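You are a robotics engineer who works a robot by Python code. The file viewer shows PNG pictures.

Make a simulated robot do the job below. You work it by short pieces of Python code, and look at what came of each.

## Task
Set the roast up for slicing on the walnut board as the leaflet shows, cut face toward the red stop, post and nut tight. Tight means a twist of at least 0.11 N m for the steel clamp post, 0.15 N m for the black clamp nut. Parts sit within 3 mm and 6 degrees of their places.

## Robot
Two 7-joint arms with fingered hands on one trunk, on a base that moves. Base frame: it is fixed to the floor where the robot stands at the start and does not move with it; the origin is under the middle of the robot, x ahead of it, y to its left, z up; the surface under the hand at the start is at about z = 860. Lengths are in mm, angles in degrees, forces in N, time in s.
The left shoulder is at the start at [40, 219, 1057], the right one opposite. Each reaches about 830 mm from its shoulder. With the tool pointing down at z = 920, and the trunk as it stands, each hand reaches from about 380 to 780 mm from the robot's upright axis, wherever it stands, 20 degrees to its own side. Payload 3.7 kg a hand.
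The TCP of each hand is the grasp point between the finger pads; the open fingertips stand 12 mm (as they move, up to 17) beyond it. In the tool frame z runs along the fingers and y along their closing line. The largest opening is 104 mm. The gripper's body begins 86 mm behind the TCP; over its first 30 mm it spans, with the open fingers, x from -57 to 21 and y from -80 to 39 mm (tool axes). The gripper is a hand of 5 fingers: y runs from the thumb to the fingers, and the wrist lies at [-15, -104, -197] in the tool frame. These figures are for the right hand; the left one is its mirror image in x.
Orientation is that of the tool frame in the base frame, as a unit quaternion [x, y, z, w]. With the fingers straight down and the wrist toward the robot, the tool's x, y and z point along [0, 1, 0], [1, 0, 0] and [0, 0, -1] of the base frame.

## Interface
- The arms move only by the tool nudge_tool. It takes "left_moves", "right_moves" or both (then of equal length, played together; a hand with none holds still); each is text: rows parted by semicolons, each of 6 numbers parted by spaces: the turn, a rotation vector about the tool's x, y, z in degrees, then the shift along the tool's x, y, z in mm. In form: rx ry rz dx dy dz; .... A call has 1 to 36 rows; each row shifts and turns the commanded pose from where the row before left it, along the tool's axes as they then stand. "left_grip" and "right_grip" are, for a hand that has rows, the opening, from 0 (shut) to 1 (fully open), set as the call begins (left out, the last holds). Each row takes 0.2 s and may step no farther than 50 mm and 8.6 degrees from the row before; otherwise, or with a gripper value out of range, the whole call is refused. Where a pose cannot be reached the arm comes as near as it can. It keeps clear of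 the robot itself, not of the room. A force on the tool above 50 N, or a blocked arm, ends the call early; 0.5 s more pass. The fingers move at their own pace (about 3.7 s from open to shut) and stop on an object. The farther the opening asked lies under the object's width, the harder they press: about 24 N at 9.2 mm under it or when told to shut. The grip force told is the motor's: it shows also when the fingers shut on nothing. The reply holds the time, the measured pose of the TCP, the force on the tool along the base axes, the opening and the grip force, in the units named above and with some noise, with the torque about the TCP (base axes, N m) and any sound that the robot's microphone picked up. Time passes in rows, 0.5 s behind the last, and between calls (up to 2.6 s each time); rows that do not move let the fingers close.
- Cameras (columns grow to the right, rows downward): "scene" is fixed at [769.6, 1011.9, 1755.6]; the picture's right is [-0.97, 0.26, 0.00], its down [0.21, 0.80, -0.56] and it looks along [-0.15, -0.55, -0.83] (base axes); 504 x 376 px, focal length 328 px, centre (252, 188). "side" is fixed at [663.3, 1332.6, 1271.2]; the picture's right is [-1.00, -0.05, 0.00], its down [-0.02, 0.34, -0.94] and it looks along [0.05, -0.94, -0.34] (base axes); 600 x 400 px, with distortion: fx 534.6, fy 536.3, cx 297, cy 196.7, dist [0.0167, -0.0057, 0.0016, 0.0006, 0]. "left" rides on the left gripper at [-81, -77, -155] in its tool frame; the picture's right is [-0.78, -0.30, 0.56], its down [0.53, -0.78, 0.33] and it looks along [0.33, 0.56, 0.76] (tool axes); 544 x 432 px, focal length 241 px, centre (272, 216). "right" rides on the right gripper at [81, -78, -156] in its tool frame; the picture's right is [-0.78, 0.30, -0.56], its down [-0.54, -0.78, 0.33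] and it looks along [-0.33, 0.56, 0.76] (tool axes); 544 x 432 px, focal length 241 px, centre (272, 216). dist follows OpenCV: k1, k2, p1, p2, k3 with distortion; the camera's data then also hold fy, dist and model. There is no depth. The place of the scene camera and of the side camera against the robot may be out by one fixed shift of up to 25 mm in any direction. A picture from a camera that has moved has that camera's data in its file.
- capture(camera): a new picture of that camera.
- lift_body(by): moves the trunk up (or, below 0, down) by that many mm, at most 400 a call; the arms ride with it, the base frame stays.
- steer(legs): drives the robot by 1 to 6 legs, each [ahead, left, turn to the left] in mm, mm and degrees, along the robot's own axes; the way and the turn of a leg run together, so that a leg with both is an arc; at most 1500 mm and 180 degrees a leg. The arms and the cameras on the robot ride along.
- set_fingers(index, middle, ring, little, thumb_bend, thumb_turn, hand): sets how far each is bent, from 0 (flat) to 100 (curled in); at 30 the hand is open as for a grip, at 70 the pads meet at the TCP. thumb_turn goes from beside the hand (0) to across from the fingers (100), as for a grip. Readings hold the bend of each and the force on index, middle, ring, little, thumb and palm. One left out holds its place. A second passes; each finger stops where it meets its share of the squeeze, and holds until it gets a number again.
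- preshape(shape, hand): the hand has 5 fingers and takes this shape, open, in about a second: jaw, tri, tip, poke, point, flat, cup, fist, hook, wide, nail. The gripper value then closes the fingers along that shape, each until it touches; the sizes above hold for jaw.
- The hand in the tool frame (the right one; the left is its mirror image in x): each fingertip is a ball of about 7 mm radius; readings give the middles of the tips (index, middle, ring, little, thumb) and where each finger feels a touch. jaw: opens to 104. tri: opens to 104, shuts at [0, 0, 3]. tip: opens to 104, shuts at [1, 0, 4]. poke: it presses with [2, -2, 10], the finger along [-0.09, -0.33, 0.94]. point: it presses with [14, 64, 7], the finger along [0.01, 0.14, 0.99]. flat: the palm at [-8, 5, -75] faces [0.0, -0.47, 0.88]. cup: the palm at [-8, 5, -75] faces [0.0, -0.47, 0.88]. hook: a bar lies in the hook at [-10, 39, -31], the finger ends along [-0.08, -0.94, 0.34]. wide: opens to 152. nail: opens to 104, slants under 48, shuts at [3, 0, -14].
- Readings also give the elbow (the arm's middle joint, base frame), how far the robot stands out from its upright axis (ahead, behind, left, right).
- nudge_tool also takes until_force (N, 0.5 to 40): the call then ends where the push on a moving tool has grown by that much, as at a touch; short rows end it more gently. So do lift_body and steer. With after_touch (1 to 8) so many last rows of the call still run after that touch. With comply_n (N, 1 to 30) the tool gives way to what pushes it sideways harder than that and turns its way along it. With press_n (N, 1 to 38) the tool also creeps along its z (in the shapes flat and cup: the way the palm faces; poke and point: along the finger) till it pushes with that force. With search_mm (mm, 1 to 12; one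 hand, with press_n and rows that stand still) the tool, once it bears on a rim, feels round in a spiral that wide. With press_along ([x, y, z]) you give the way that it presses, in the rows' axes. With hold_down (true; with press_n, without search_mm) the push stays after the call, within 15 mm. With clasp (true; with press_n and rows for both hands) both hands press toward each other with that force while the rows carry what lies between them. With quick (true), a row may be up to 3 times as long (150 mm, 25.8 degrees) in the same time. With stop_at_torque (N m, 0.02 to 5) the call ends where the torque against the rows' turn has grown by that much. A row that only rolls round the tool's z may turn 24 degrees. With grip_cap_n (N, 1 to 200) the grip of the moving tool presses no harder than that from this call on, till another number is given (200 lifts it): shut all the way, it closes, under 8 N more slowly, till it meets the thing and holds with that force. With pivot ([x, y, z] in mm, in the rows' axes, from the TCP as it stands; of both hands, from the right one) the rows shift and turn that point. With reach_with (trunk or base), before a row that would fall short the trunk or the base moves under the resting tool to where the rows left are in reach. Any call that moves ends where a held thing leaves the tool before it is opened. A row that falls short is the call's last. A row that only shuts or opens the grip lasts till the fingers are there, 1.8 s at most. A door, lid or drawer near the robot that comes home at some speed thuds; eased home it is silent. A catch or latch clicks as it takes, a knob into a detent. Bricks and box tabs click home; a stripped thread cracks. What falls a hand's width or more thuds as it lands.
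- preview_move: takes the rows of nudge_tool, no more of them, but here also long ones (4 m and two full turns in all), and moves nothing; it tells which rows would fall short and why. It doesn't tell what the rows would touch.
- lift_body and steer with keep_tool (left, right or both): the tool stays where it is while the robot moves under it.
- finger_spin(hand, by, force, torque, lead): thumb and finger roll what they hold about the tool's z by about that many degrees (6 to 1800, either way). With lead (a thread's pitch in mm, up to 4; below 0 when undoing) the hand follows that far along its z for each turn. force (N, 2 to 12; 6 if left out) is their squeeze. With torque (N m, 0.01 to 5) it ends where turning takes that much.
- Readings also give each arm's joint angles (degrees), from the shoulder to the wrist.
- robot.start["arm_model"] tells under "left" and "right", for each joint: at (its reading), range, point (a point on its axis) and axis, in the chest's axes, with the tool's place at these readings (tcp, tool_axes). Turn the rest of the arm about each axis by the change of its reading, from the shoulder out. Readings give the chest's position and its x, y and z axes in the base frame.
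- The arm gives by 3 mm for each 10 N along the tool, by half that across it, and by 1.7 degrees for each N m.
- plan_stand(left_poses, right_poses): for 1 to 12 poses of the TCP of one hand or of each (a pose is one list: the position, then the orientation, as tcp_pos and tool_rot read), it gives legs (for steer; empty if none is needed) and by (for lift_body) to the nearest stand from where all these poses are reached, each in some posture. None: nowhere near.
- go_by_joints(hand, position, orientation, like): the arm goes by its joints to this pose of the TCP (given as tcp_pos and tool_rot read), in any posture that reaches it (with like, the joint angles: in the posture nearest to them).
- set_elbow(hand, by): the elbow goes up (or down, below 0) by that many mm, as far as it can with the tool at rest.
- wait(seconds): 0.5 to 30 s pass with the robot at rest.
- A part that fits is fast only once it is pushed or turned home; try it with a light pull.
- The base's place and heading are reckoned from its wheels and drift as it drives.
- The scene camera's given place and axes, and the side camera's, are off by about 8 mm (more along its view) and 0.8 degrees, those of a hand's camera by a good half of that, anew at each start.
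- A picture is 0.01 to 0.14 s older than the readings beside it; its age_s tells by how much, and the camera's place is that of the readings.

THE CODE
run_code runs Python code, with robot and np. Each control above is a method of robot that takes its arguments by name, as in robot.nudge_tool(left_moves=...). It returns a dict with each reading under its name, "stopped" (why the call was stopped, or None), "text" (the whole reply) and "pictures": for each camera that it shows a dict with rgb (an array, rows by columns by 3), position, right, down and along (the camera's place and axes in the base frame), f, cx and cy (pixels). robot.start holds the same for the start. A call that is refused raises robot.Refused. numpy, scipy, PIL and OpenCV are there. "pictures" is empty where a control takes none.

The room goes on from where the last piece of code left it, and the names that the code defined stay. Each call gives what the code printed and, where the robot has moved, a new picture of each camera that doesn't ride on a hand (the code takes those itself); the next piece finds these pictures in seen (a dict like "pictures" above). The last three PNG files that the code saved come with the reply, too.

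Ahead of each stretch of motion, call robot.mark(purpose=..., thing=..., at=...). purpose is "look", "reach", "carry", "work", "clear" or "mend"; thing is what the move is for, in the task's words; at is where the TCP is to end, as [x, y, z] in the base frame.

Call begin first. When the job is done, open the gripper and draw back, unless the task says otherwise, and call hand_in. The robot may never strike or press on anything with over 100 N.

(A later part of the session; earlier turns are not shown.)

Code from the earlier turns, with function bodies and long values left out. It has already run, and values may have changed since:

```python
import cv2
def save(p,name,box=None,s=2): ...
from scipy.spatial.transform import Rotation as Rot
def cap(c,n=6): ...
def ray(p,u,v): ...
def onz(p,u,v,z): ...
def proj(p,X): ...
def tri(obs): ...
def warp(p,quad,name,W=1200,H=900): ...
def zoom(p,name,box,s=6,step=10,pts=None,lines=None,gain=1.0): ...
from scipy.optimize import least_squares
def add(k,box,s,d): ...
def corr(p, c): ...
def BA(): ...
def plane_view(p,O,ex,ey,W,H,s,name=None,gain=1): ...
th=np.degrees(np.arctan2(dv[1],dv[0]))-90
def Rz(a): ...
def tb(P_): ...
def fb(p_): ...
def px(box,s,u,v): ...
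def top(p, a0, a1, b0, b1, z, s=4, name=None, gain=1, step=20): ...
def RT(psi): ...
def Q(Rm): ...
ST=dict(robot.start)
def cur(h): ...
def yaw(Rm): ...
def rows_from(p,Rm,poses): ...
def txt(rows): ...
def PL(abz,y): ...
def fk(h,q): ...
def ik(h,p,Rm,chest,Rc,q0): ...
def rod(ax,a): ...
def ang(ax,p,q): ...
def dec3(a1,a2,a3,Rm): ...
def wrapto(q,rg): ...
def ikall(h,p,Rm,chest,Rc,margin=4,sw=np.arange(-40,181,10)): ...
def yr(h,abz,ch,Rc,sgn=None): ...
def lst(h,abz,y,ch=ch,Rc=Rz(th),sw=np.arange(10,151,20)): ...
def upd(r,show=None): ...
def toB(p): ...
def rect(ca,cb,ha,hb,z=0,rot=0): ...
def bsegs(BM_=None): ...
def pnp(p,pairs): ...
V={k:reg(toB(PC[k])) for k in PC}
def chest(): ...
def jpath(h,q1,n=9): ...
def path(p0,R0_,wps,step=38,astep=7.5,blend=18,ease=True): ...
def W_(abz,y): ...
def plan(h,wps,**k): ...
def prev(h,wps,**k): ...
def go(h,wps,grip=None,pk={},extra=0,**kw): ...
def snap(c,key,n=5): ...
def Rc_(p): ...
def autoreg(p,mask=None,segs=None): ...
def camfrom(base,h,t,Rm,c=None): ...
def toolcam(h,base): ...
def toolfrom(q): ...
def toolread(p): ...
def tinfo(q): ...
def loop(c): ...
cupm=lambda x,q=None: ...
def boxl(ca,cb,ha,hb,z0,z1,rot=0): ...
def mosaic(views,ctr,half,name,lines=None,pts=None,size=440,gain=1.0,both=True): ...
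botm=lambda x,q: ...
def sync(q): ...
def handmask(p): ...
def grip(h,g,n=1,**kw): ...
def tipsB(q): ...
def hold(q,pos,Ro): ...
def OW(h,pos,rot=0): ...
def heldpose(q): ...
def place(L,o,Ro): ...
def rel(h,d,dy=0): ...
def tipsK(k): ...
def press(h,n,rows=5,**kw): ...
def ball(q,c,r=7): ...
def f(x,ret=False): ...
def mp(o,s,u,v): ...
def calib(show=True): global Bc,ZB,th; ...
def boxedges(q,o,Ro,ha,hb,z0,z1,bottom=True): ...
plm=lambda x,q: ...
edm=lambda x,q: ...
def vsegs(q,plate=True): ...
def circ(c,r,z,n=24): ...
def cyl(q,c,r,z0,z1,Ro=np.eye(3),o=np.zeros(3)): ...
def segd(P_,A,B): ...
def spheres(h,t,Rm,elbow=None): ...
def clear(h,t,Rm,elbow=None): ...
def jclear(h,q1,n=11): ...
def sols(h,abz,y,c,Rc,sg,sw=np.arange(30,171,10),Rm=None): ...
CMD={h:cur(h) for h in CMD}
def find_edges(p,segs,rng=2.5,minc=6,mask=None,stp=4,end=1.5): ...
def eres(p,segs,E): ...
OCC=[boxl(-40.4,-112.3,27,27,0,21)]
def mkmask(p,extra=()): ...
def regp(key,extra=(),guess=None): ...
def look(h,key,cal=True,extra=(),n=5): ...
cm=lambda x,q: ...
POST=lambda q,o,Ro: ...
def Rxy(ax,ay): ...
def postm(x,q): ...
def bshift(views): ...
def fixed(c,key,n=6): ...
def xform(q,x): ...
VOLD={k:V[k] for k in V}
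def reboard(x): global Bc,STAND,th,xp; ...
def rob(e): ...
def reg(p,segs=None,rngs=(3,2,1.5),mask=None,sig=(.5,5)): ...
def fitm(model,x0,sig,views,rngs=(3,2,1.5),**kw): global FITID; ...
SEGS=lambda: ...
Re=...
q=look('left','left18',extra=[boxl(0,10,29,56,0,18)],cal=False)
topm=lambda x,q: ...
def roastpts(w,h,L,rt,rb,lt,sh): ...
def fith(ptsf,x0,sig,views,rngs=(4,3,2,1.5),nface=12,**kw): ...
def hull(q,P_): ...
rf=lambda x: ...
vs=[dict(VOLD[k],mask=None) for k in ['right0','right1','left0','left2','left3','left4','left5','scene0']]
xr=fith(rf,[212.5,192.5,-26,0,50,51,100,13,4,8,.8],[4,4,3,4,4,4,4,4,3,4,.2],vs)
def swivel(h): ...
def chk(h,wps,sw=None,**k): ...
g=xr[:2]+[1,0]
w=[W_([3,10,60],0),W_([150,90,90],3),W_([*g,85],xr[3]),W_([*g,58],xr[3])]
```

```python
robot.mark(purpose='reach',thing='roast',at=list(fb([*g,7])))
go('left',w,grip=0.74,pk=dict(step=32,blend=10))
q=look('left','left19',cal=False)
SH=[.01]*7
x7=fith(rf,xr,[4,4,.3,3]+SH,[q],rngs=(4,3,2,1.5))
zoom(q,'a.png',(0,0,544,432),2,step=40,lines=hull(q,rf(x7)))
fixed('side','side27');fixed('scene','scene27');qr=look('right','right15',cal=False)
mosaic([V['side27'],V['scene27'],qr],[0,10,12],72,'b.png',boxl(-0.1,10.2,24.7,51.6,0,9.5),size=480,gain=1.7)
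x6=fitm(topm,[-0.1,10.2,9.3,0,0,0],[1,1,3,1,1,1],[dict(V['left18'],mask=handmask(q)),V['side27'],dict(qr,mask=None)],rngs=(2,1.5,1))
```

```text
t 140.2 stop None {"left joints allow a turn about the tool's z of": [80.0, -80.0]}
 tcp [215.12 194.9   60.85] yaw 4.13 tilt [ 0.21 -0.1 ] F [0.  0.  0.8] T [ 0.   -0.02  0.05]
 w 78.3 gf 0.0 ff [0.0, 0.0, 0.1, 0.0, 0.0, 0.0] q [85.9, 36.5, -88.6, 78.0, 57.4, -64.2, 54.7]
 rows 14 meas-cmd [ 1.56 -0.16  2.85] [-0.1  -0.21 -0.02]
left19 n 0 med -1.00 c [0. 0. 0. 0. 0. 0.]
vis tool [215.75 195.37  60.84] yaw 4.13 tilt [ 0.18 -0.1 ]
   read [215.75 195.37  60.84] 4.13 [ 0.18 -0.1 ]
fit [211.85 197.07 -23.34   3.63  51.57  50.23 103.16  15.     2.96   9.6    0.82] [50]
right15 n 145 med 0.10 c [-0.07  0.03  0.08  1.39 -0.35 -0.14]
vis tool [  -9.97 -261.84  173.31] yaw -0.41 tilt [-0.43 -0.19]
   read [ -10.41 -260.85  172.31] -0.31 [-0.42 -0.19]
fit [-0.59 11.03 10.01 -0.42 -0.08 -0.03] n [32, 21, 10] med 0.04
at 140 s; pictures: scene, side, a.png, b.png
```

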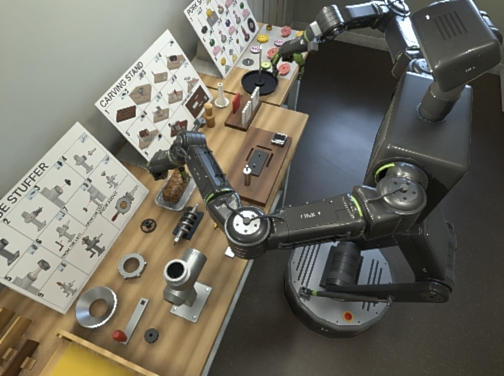

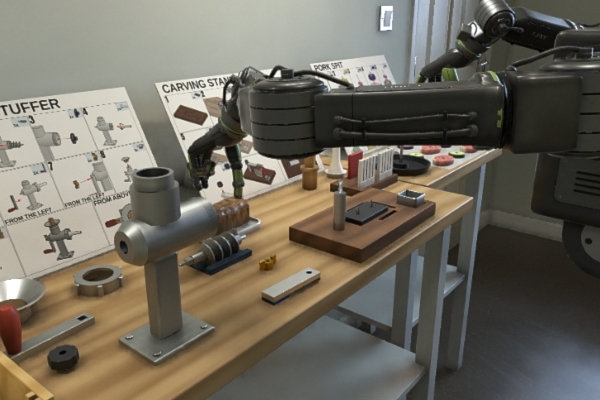

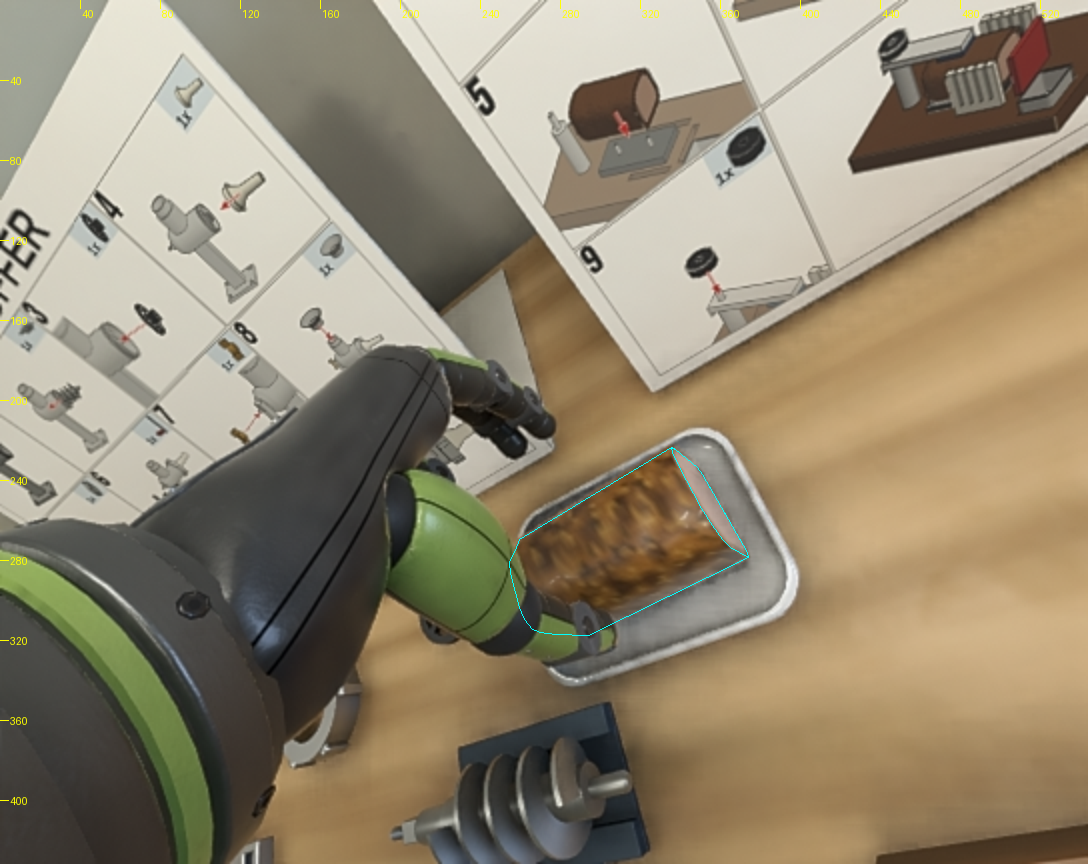

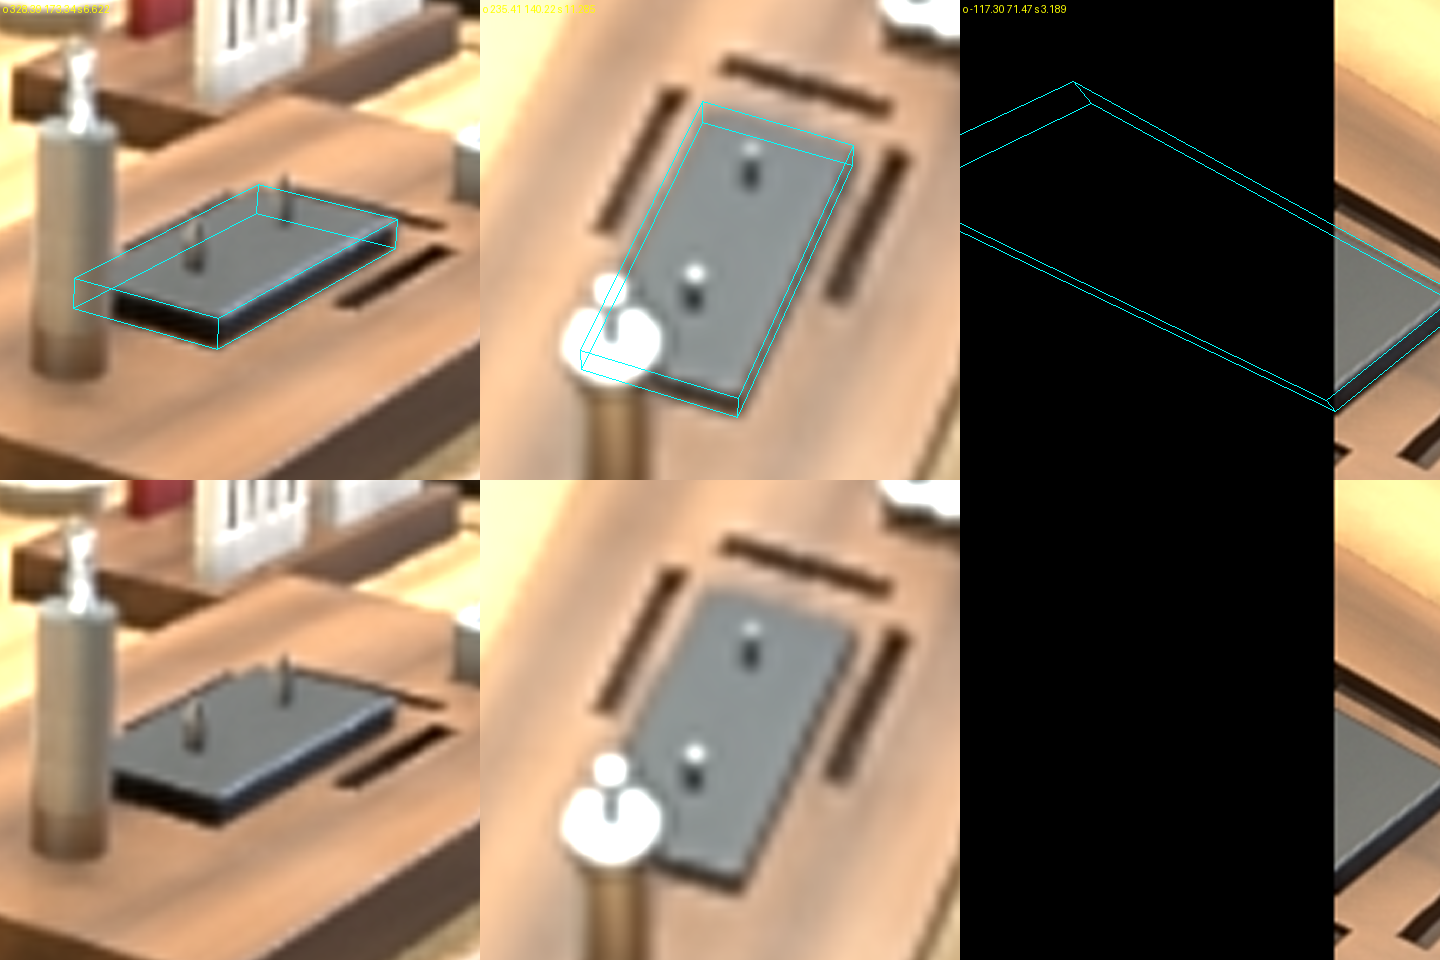

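```python
sync(q);g=x7[:2]+[1.2,0]
go('left',[W_([*g,36],3.8),W_([*g,6.5],3.8)],pk=dict(step=18,blend=4))
q=look('left','left20',cal=False)
x8=fith(rf,x7,[4,4,.3,3]+SH,[q],rngs=(4,3,2,1.5))
mosaic([q,fixed('scene','scene28')],[*g,0],75,'b.png',lambda q:hull(q,rf(x8))+[ball(q,tipsB(V['left20'])[i]) for i in(0,1,4)],size=600,gain=1.3,both=False)
```

```text
t 141.7 stop None {"left joints allow a turn about the tool's z of": [80.0, -80.0]}
 tcp [212.05 197.4    4.75] yaw 4.13 tilt [ 0.21 -0.1 ] F [ 0.07  0.78 -0.2 ] T [-0.03  0.01 -0.02]
 w 78.3 gf 0.0 ff [0.1, 0.0, 0.0, 0.0, 0.0, 0.1] q [81.1, 36.1, -91.4, 76.9, 53.2, -58.6, 58.1]
 rows 5 meas-cmd [-1.    0.34 -1.75] [-0.1  -0.21  0.33]
left20 n 0 med -1.00 c [0. 0. 0. 0. 0. 0.]
vis tool [211.98 197.54   4.67] yaw 4.10 tilt [ 0.19 -0.07]
   read [211.98 197.54   4.67] 4.10 [ 0.19 -0.07]
fit [211.81 198.36 -23.33   3.31  51.57  50.23 103.16  15.     2.96   9.6    0.82] [49]
at 142 s; pictures: scene, side, b.png
```

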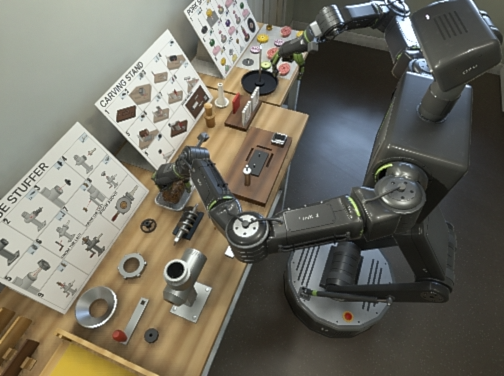

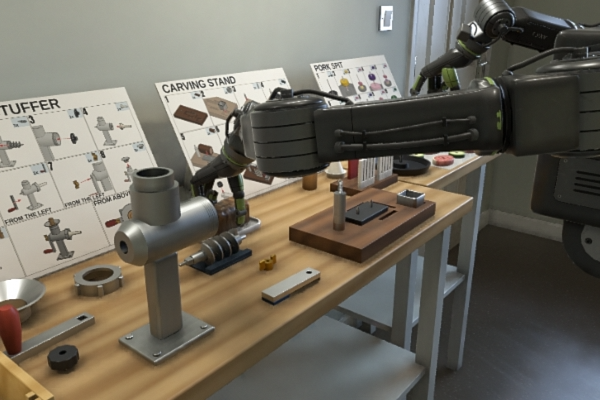

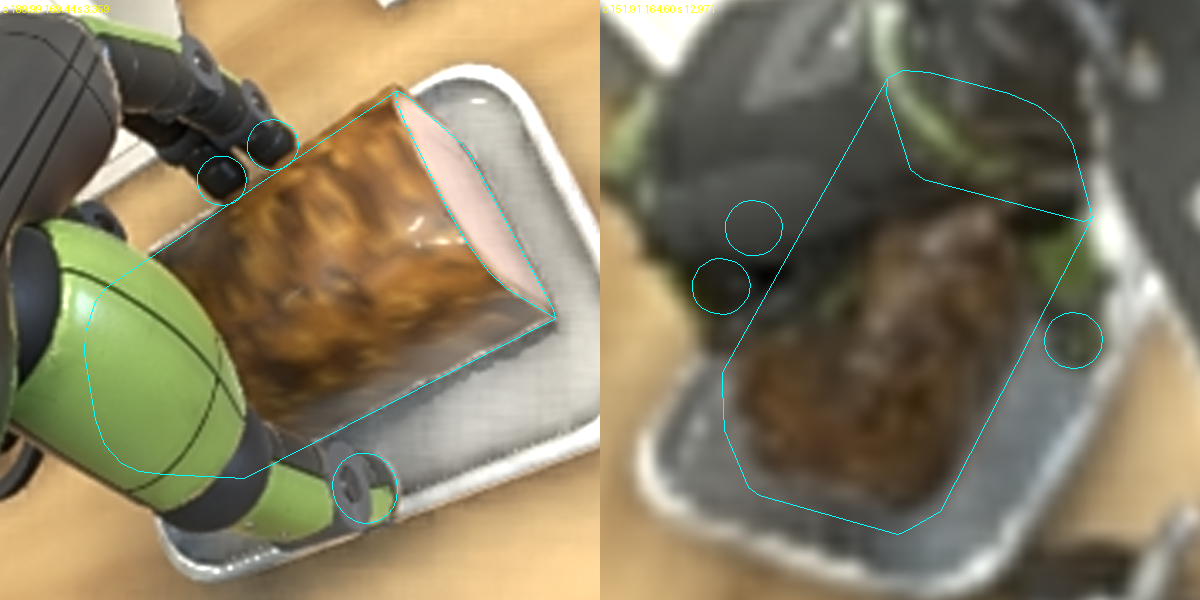

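```python
grip('left',0.25,grip_cap_n=16)
q=look('left','left21',cal=False)
x8=fith(rf,x8,[4,4,.3,3]+SH,[q],rngs=(4,3,2,1.5))
ff=ST['left_finger forces'];PLC=np.array([-0.4,10.8])
if min(ff[0],ff[1],ff[4])>2:
    hold(q,x8[:3],Rz(x8[3]));sync(q)
    robot.mark(purpose='carry',thing='roast',at=list(OW('left',[*PLC,9.5])[0]))
    w=[OW('left',[*x8[:2],30],x8[3]),OW('left',[100,18,46],0),OW('left',[*PLC,46],0),OW('left',[*PLC,32],0)]
    chk('left',w,step=30,blend=10)
    go('left',w,pk=dict(step=30,blend=10),extra=1)
    q=look('left','left22',extra=[boxl(0,10,30,56,28,88)])
    o,Ro=heldpose(q);fixed('side','side29');fixed('scene','scene29')
    RP=roastpts(*xr[4:]);r6=lambda x:RP@Re(x[3:6]).T+x[:3]
    x6=fith(r6,[*o,*Rot.from_matrix(Ro).as_euler('xyz',degrees=True)],[2,2,2,2,2,2],[dict(q,mask=handmask(q)),V['side29']],rngs=(3,2,1.5))
    qr=look('right','right16',cal=False,extra=[boxl(0,10,30,56,28,88)])
    mosaic([q,V['side29']],[0,10,50],72,'a.png',lambda q:hull(q,r6(x6)),size=640,gain=1.7)
    zoom(qr,'b.png',(0,0,272,300),3,step=40,lines=hull(qr,r6(x6)))
```

```text
t 143.2 stop None {'left_mean force': [0.03, 0.08, 0.05], 'left_touch': [[-9.2, 23.3, 4.1], [9.5, 23.6, 4.5], None, None, [-0.3, -29.8, 2.6]], 'right_mean force': [-0.03, 0.04, -0.17], "left joints allow a turn about the tool's z of": [80.0, -80.0]}
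 tcp [212.49 197.46   4.85] yaw 4.13 tilt [ 0.21 -0.1 ] F [ 1.03 -0.26 -0.3 ] T [-0.01 -0.03 -0.02]
 w 45.7 gf 16.0 ff [7.0, 8.2, 0.1, 0.0, 14.9, 0.1] q [81.1, 36.1, -91.4, 76.9, 53.2, -58.6, 58.1]
 tips [[-8.2, 28.6, 4.1], [8.9, 29.1, 4.2], [25.2, -7.2, -61.5], [36.4, -8.2, -67.2], [0.1, -33.3, 2.8]]
left21 n 0 med -1.00 c [0. 0. 0. 0. 0. 0.]
vis tool [212.41 197.59   4.73] yaw 4.09 tilt [ 0.21 -0.07]
   read [212.41 197.59   4.73] 4.09 [ 0.21 -0.07]
fit [212.3  198.24 -23.39   4.08  51.57  50.23 103.16  15.     2.96   9.6    0.82] [54]
held [ 0.69 -0.16 28.12]
sw 92 [('barrel', 13, 58), ('barrel', 13, 68), ('barrel', 13, 78), ('barrel', 13, 84), ('barrel', 14, 90), ('post', 1, 86), ('post', 1, 71), ('post', 1, 63), ('post', 1, 63), ('post', 1, 69), ('post', 1, 63), ('post', 5, 63), ('post', 4, 54), ('post', 4, 44), ('post', 4, 40)] elbow end [-86.43 317.98 270.27]
t 146.9 stop None {'left_touch': [[-9.1, 23.8, 3.7], [9.4, 23.1, 3.9], None, None, [0.4, -29.2, 3.1]], "left joints allow a turn about the tool's z of": [240.0, -90.0]}
 tcp [-1.16  9.41 59.85] yaw -0.02 tilt [0.01 0.51] F [ 0.51 -0.38 -3.4 ] T [-0.    0.02 -0.01]
 w 45.1 gf 15.6 ff [7.0, 8.1, 0.1, 0.0, 15.0, 0.1] q [86.7, 22.0, -92.0, 117.9, 49.1, -93.8, 96.8]
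 rows 16 meas-cmd [-0.82 -0.73 -0.27] [ 0.59  0.19 -0.04]
left22 n 246 med 0.11 c [ 0.16  0.12 -0.01  0.72  0.03 -0.9 ]
vis tool [-1.14  7.81 60.78] yaw -0.15 tilt [0.06 0.36]
   read [-0.73  9.25 60.66] -0.02 [0.  0.5]
held obj at [-1.27  8.68 32.66] rot [ 0.44  0.15 -0.16]
fit [-2.34  7.58 35.72 -0.6   0.72 -0.22] [54, 31]
right16 n 134 med 0.08 c [-0.09  0.03  0.04  0.99  0.4  -0.07]
vis tool [  -9.85 -262.4   173.22] yaw -0.38 tilt [-0.45 -0.14]
   read [  -9.54 -261.25  172.77] -0.28 [-0.4  -0.12]
at 147 s; pictures: scene, side, a.png, b.png
```

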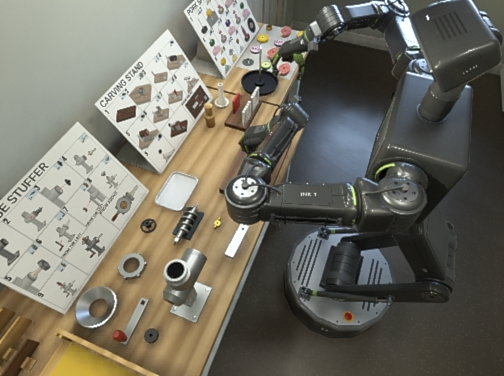

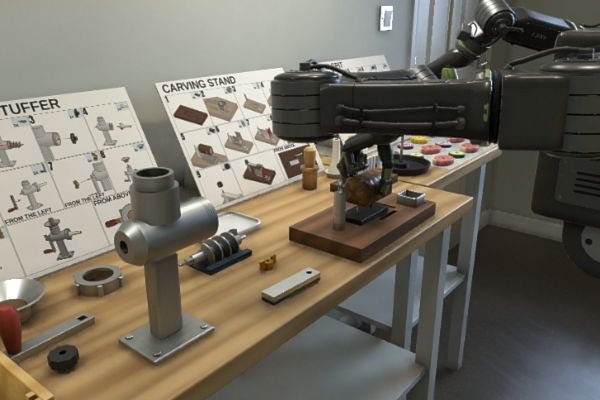

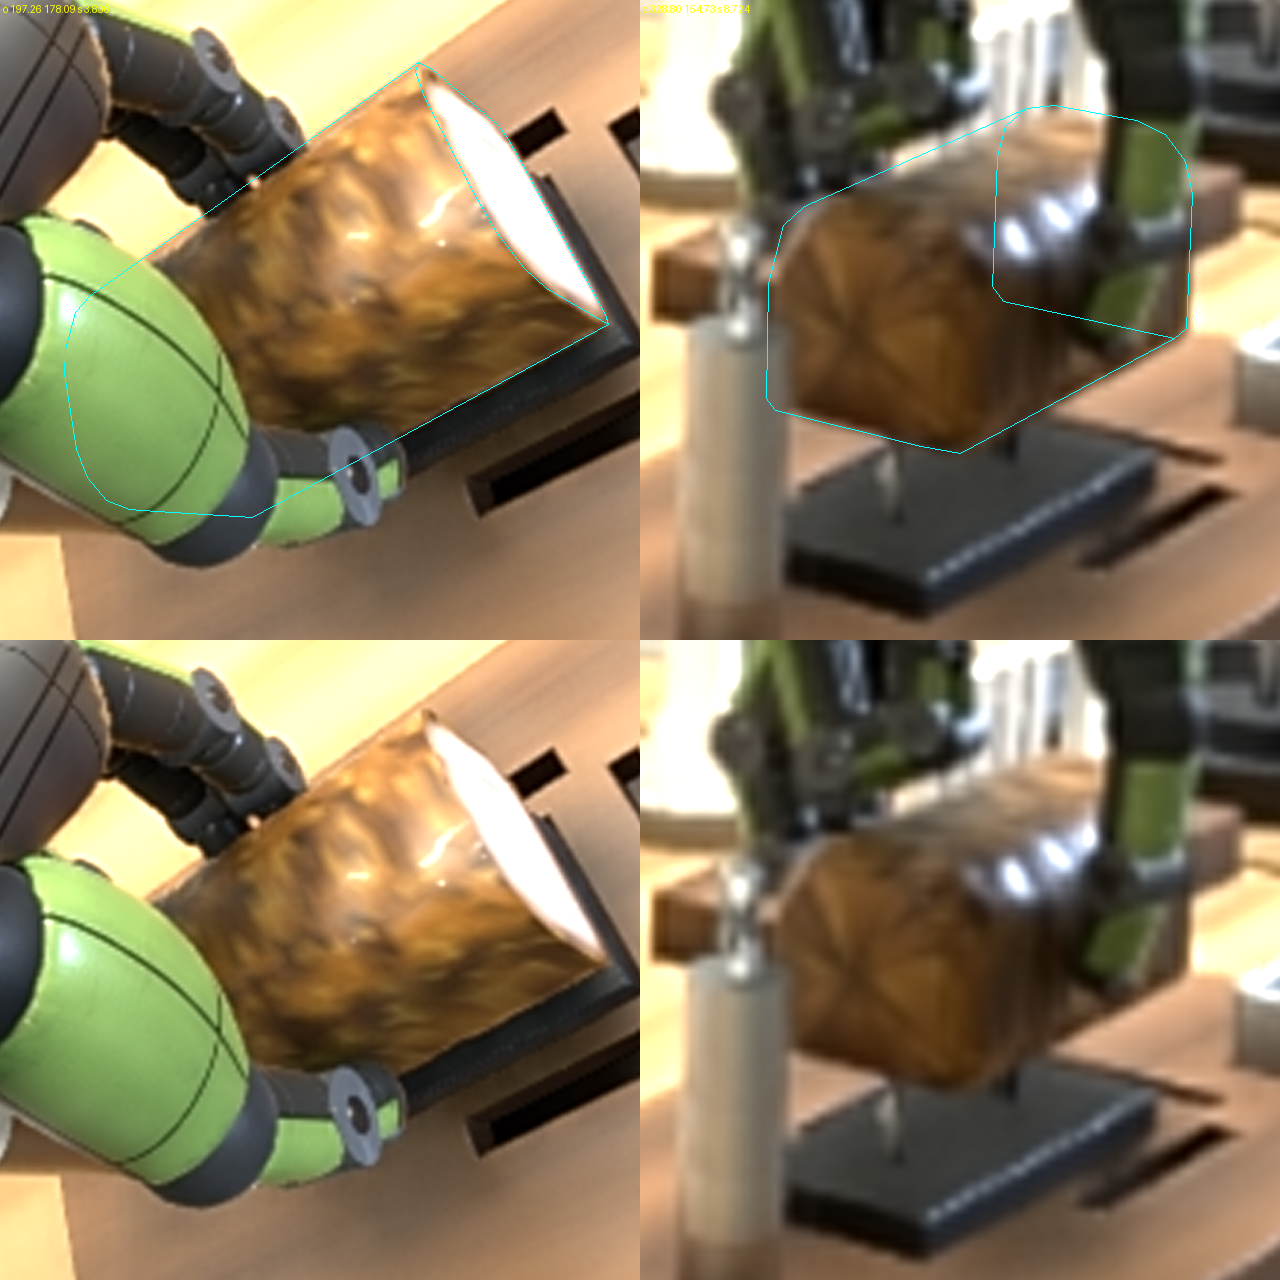

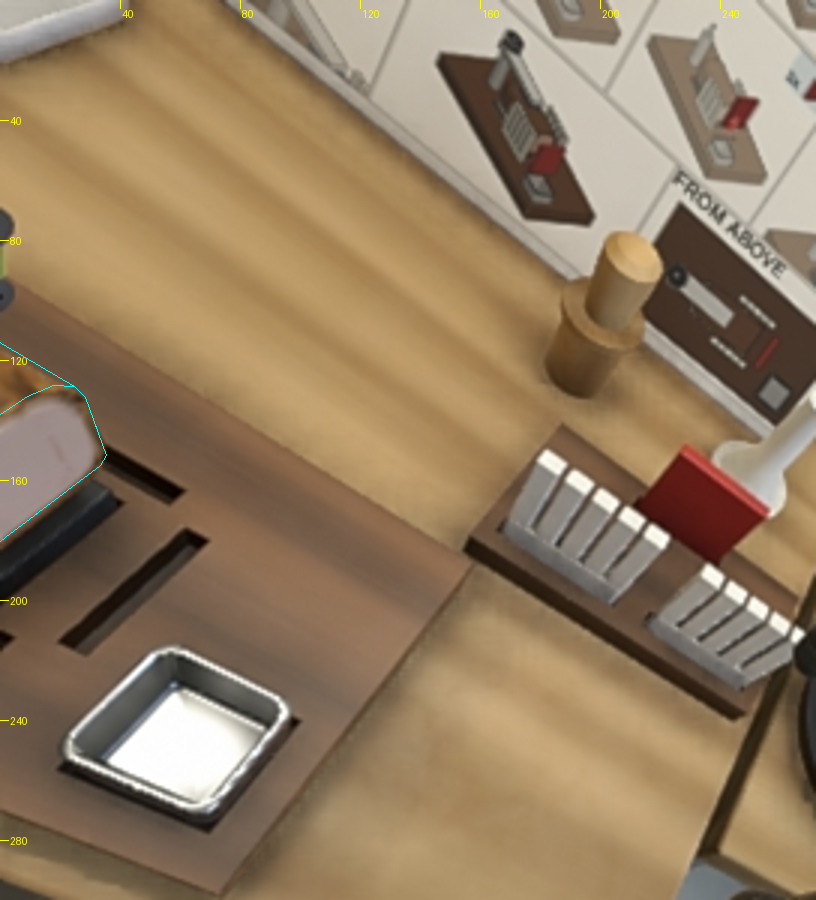

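```python
r13=lambda x:roastpts(*x[6:])@Re(x[3:6]).T+x[:3]
vs=[dict(q,mask=handmask(q)),V['side29'],dict(qr,mask=None)]
x13=fith(r13,np.r_[x6,xr[4:]],[2,2,2,1,1,1,1,1,1.5,3,2,3,.1],vs,rngs=(3,2,1.5))
mosaic(vs,[0,10,50],72,'a.png',lambda q:hull(q,r13(x13)),size=520,gain=1.5,both=False)
# leaflet top view, straightened by the board's corners
zoom(VOLD['right2'],'b.png',(295,75,390,185),9)
zoom(VOLD['right3'],'c.png',(320,55,425,170),9)
```

```text
fit [ -3.11   7.48  35.76  -0.9   -0.54  -0.45  49.82  50.98 103.05  11.57   3.17  10.05   0.81] [55, 35, 21]
at 147 s; pictures: a.png, b.png, c.png
```

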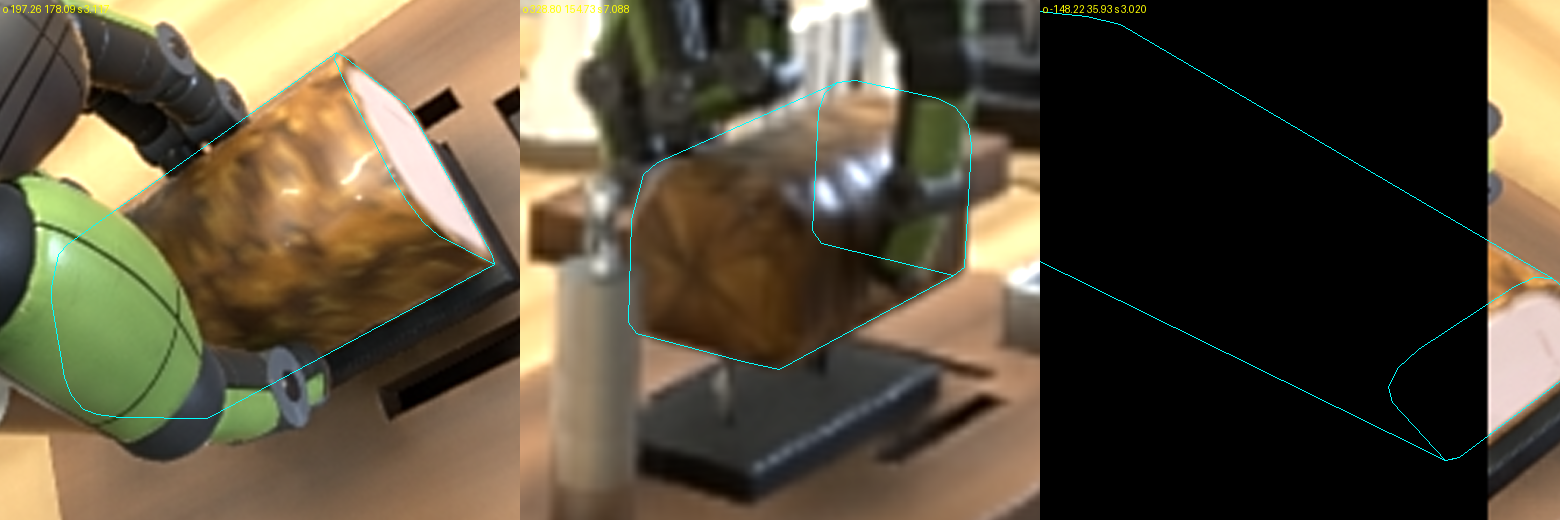

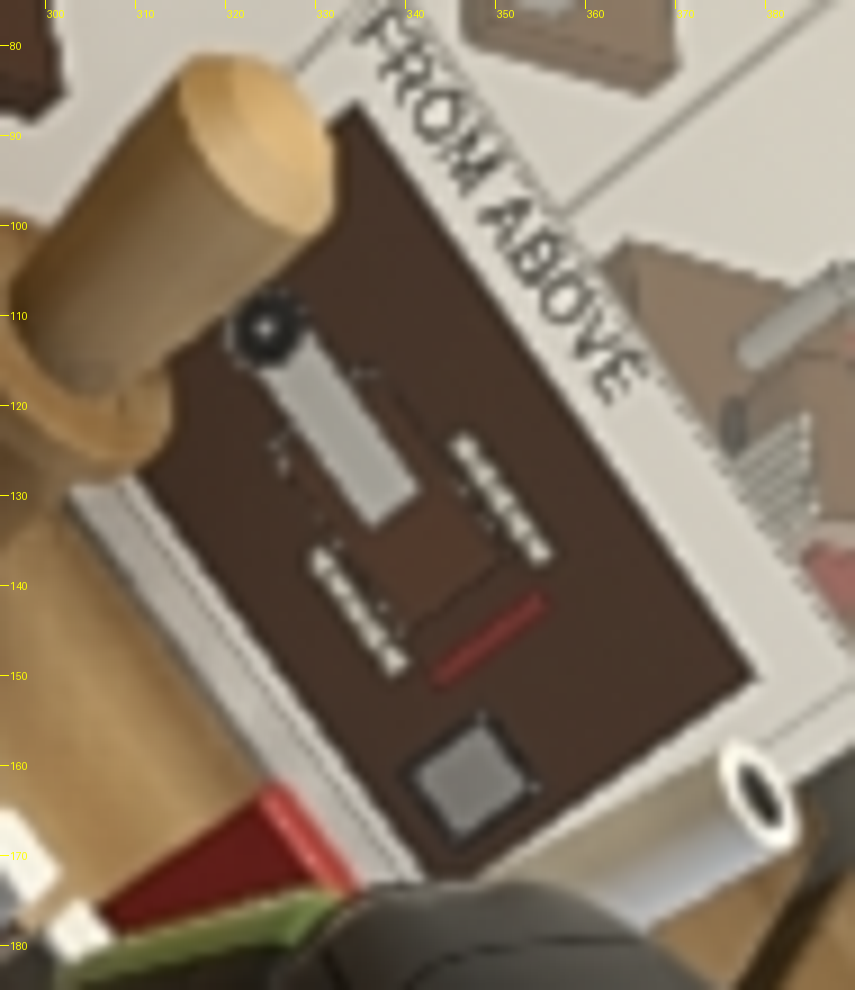

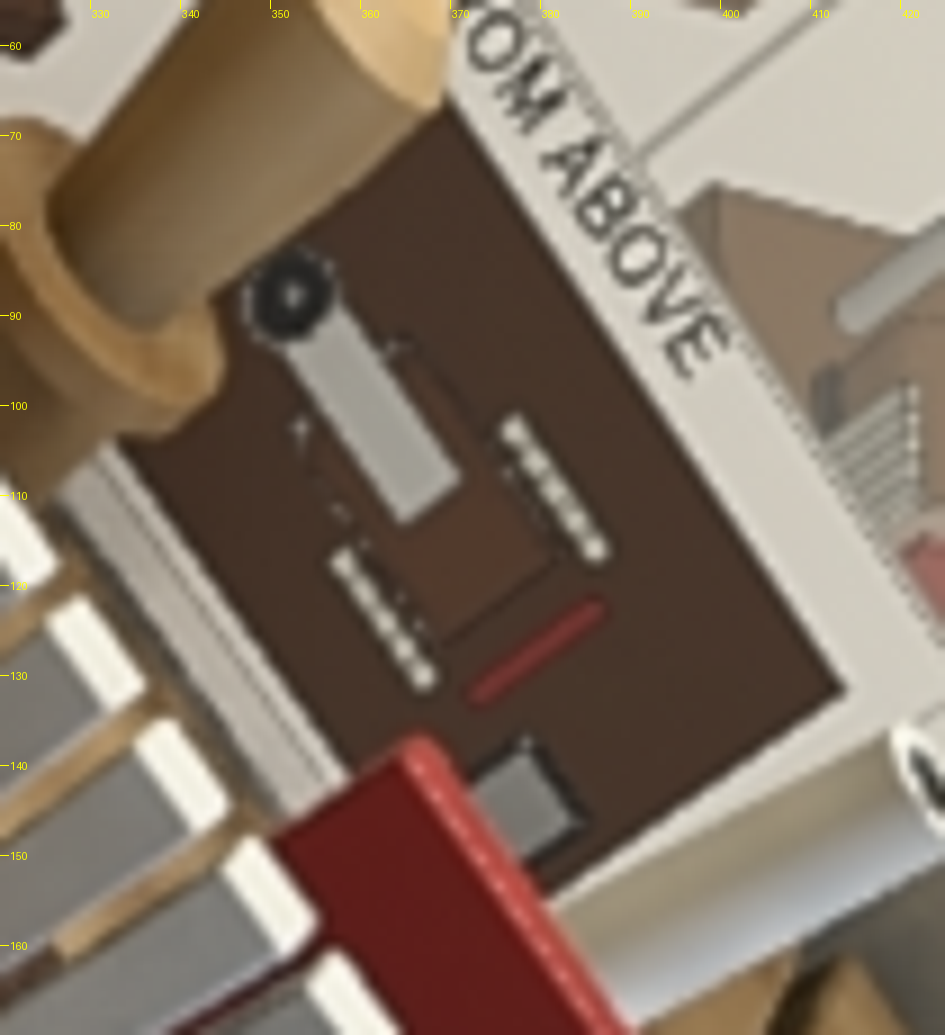

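```python
hold(q,[-2.9,7.5,35.6],Re([-0.3,0,-0.3]));sync(q)
go('left',[OW('left',[*PLC,33],0),OW('left',[*PLC,7],0)],pk=dict(step=2.6,astep=2,blend=0),until_force=7)
q=look('left','left23',extra=[boxl(0,10,30,56,8,80)],cal=False)
o,Ro=heldpose(q);fixed('side','side30');RP=roastpts(*x13[6:])
mosaic([q,V['side30']],[0,10,35],72,'a.png',lambda q:hull(q,RP@Ro.T+o),size=600,gain=1.7)
```

```text
held [-0.47 -1.78 25.18]
t 150.1 stop stopped in row 14 (left hand): the force on the tool changed by as much as was asked; the commanded pose now lies on the row's line, as far along as the tool got {'left_touch': [[-8.8, 24.2, 3.8], [9.2, 24.7, 4.1], None, None, [-0.6, -29.2, 2.9]], "left joints allow a turn about the tool's z of": [240.0, -90.0], 'stopped in row 14 (left hand)': "the force on the tool changed by as much as was asked; the commanded pose now lies on the row's line, as far along as the tool got"}
 tcp [ 2.06 14.44 37.85] yaw -0.02 tilt [0.11 0.46] F [ 0.47  0.2  -1.7 ] T [ 0.   -0.06 -0.01]
 w 45.1 gf 16.1 ff [7.1, 8.2, 0.0, 0.0, 15.0, 0.0] q [84.1, 22.7, -93.9, 117.5, 45.4, -92.2, 97.0]
 rows 14 meas-cmd [0.7  3.45 5.67] [-0.2  -0.06 -0.17]
left23 n 257 med 0.11 c [ 0.12  0.1  -0.02  1.35  0.12 -0.56]
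vis tool [ 1.62 12.16 38.04] yaw -0.11 tilt [0.24 0.32]
   read [ 2.16 13.81 38.55] -0.02 [0.19 0.45]
held obj at [-0.06 11.84 12.86] rot [-0.33 -0.19 -0.26]
at 150 s; pictures: scene, side, a.png
```

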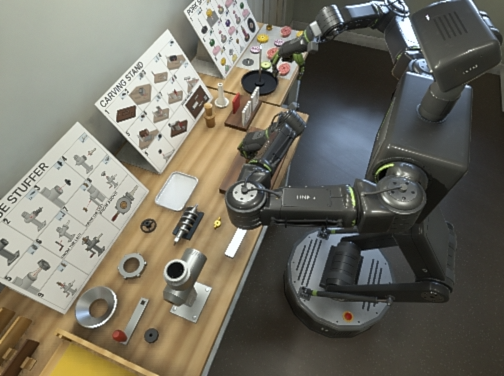

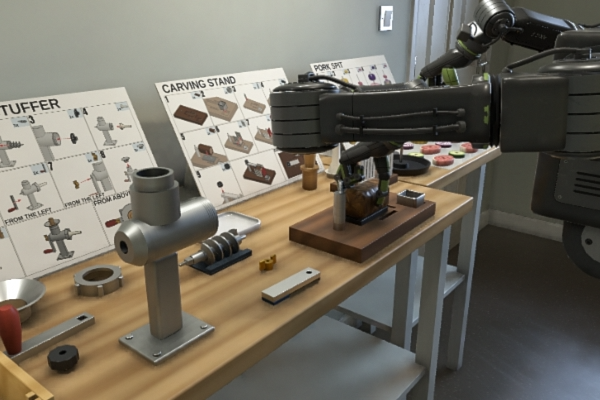

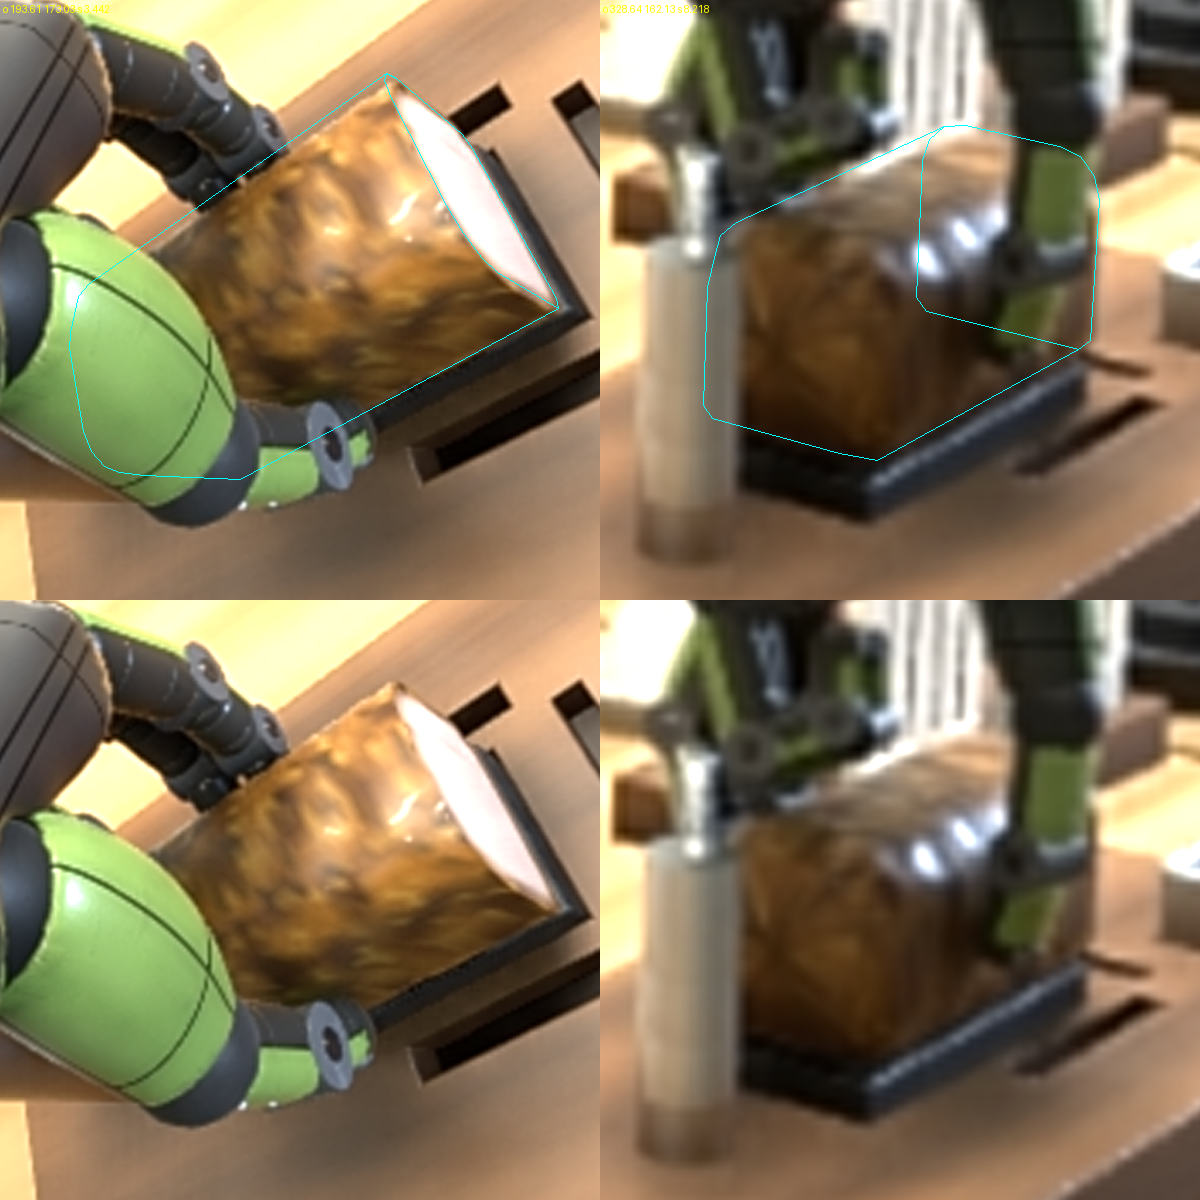

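```python
robot.mark(purpose='work',thing='roast',at=list(OW('left',[*PLC,9.5])[0]))
press('left',15,9,grip_cap_n=24,left_grip=0.2)
q=look('left','left24',extra=[boxl(0,10,30,56,8,80)],cal=False)
o,Ro=heldpose(q);fixed('side','side31')
mosaic([V['side30'],V['side31']],[0,10,35],72,'a.png',boxl(*PLC,24.7,51.6,0,9.7),size=600,gain=2)
```

```text
t 152.4 stop None {'left_mean force': [-0.06, 1.14, 11.92], 'left_touch': [[-7.7, 22.7, 3.6], [8.4, 24.0, 3.1], None, None, [0.0, -28.7, 2.8]], 'right_mean force': [0.13, -0.08, 0.08], "left joints allow a turn about the tool's z of": [240.0, -90.0]}
 tcp [ 2.46 13.86 37.05] yaw -0.02 tilt [0.31 0.35] F [-0.61  1.4  12.7 ] T [ 0.    0.17 -0.05]
 w 43.3 gf 24.2 ff [11.5, 12.1, 0.1, 0.1, 24.9, 0.0] q [83.6, 22.8, -93.8, 117.2, 44.8, -91.7, 96.8]
left24 n 256 med 0.10 c [ 0.17  0.13  0.02  1.26  0.22 -0.78]
vis tool [ 1.94 11.63 36.68] yaw -0.21 tilt [0.37 0.14]
   read [ 2.54 13.38 37.02] -0.05 [0.32 0.28]
held obj at [ 0.32 11.22 11.49] rot [-0.52 -0.32 -0.36]
at 152 s; pictures: scene, side, a.png
```

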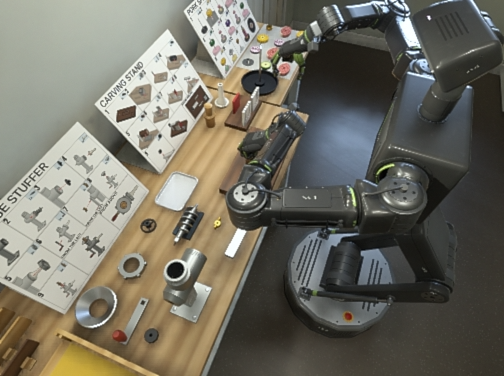

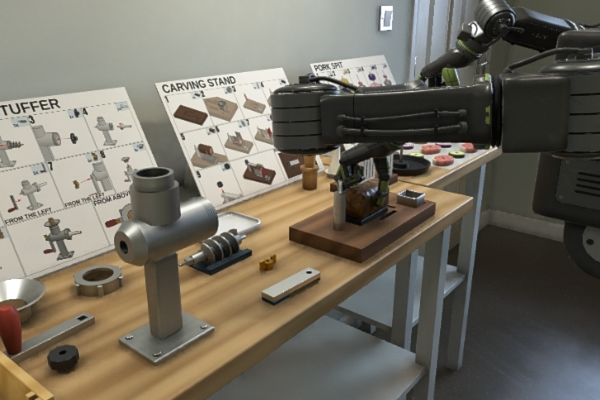

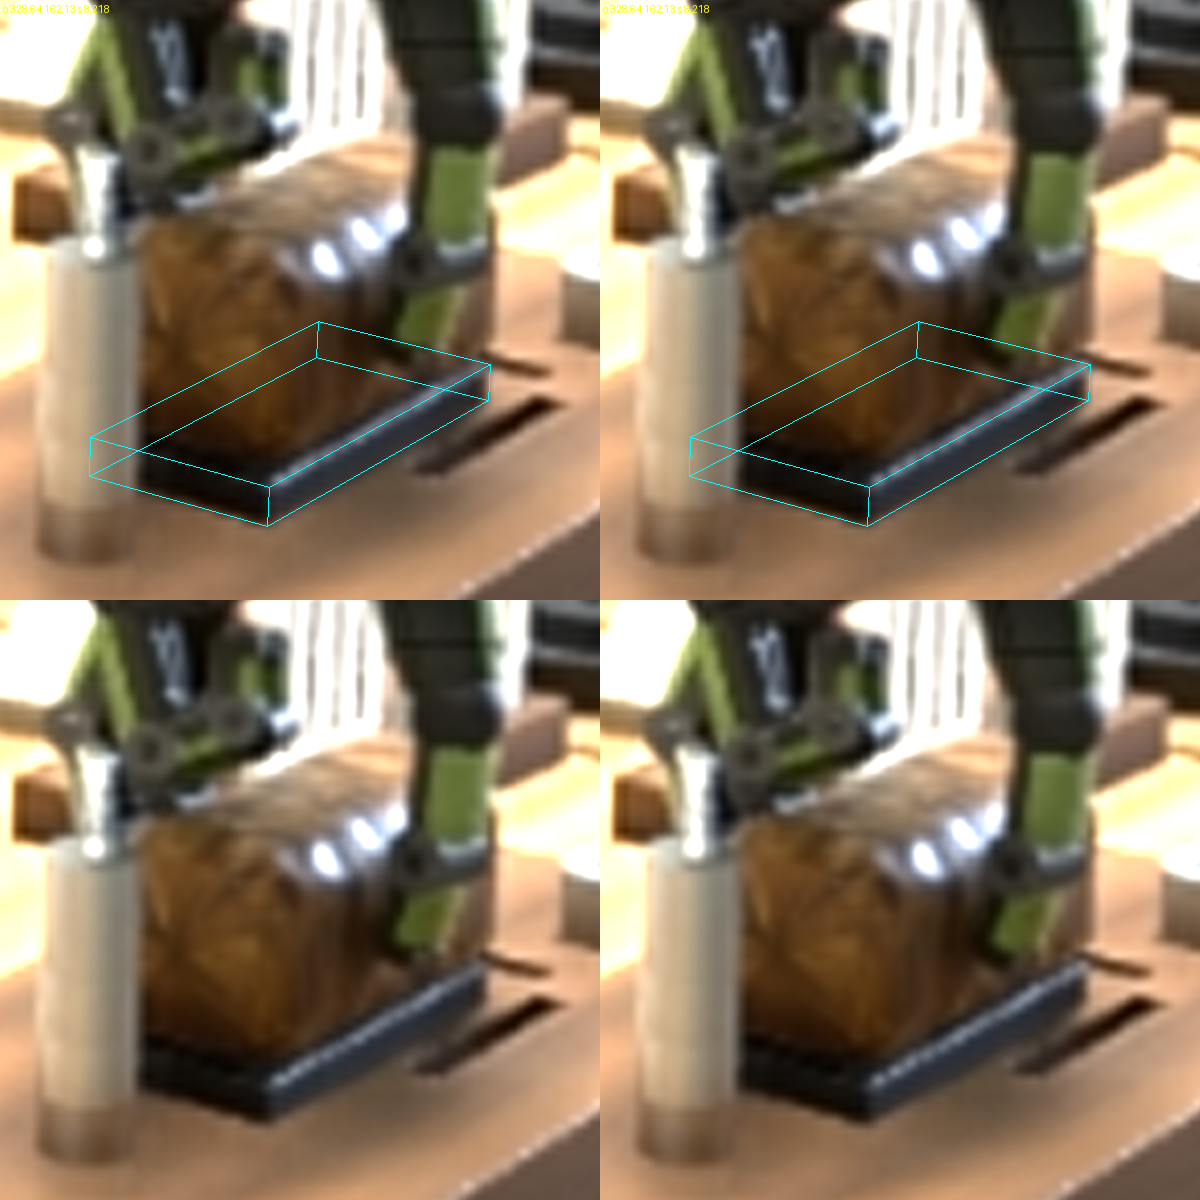

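```python
qr=look('right','right17',cal=False,extra=[boxl(0,10,30,56,8,70)])
mosaic([qr,q],[0,-40,20],45,'a.png',boxl(*PLC,24.7,51.6,0,9.7),size=560,gain=2)
bm=lambda x,q:loop(rect(x[0],x[1],x[4],x[5],x[2],x[3]))
vs=[dict(VOLD[k],mask=None) for k in ['left2','left3','left4','left5','side0','scene0']]
xb=fitm(bm,[-42,291.5,-14,-2.3,12,56],[3,3,3,2,1,2],vs,rngs=(3,2,1.5))
mosaic([VOLD['side0']],[-42,291,-18],62,'b.png',boxl(xb[0],xb[1],xb[4],xb[5],xb[2]-8,xb[2],xb[3])+[rect(xb[0],xb[1],xb[4],xb[5],-30,xb[3])],size=800,gain=1.7)
```

```text
right17 n 132 med 0.08 c [-0.09  0.03  0.05  0.95  0.41 -0.01]
vis tool [ -10.29 -262.43  173.27] yaw -0.39 tilt [-0.43 -0.14]
   read [ -10.   -261.27  172.87] -0.29 [-0.4  -0.11]
fit [-41.19 291.85 -14.87  -4.08  12.8   54.42] n [32, 35, 75, 90, 28, 16] med 0.17
at 152 s; pictures: a.png, b.png
```

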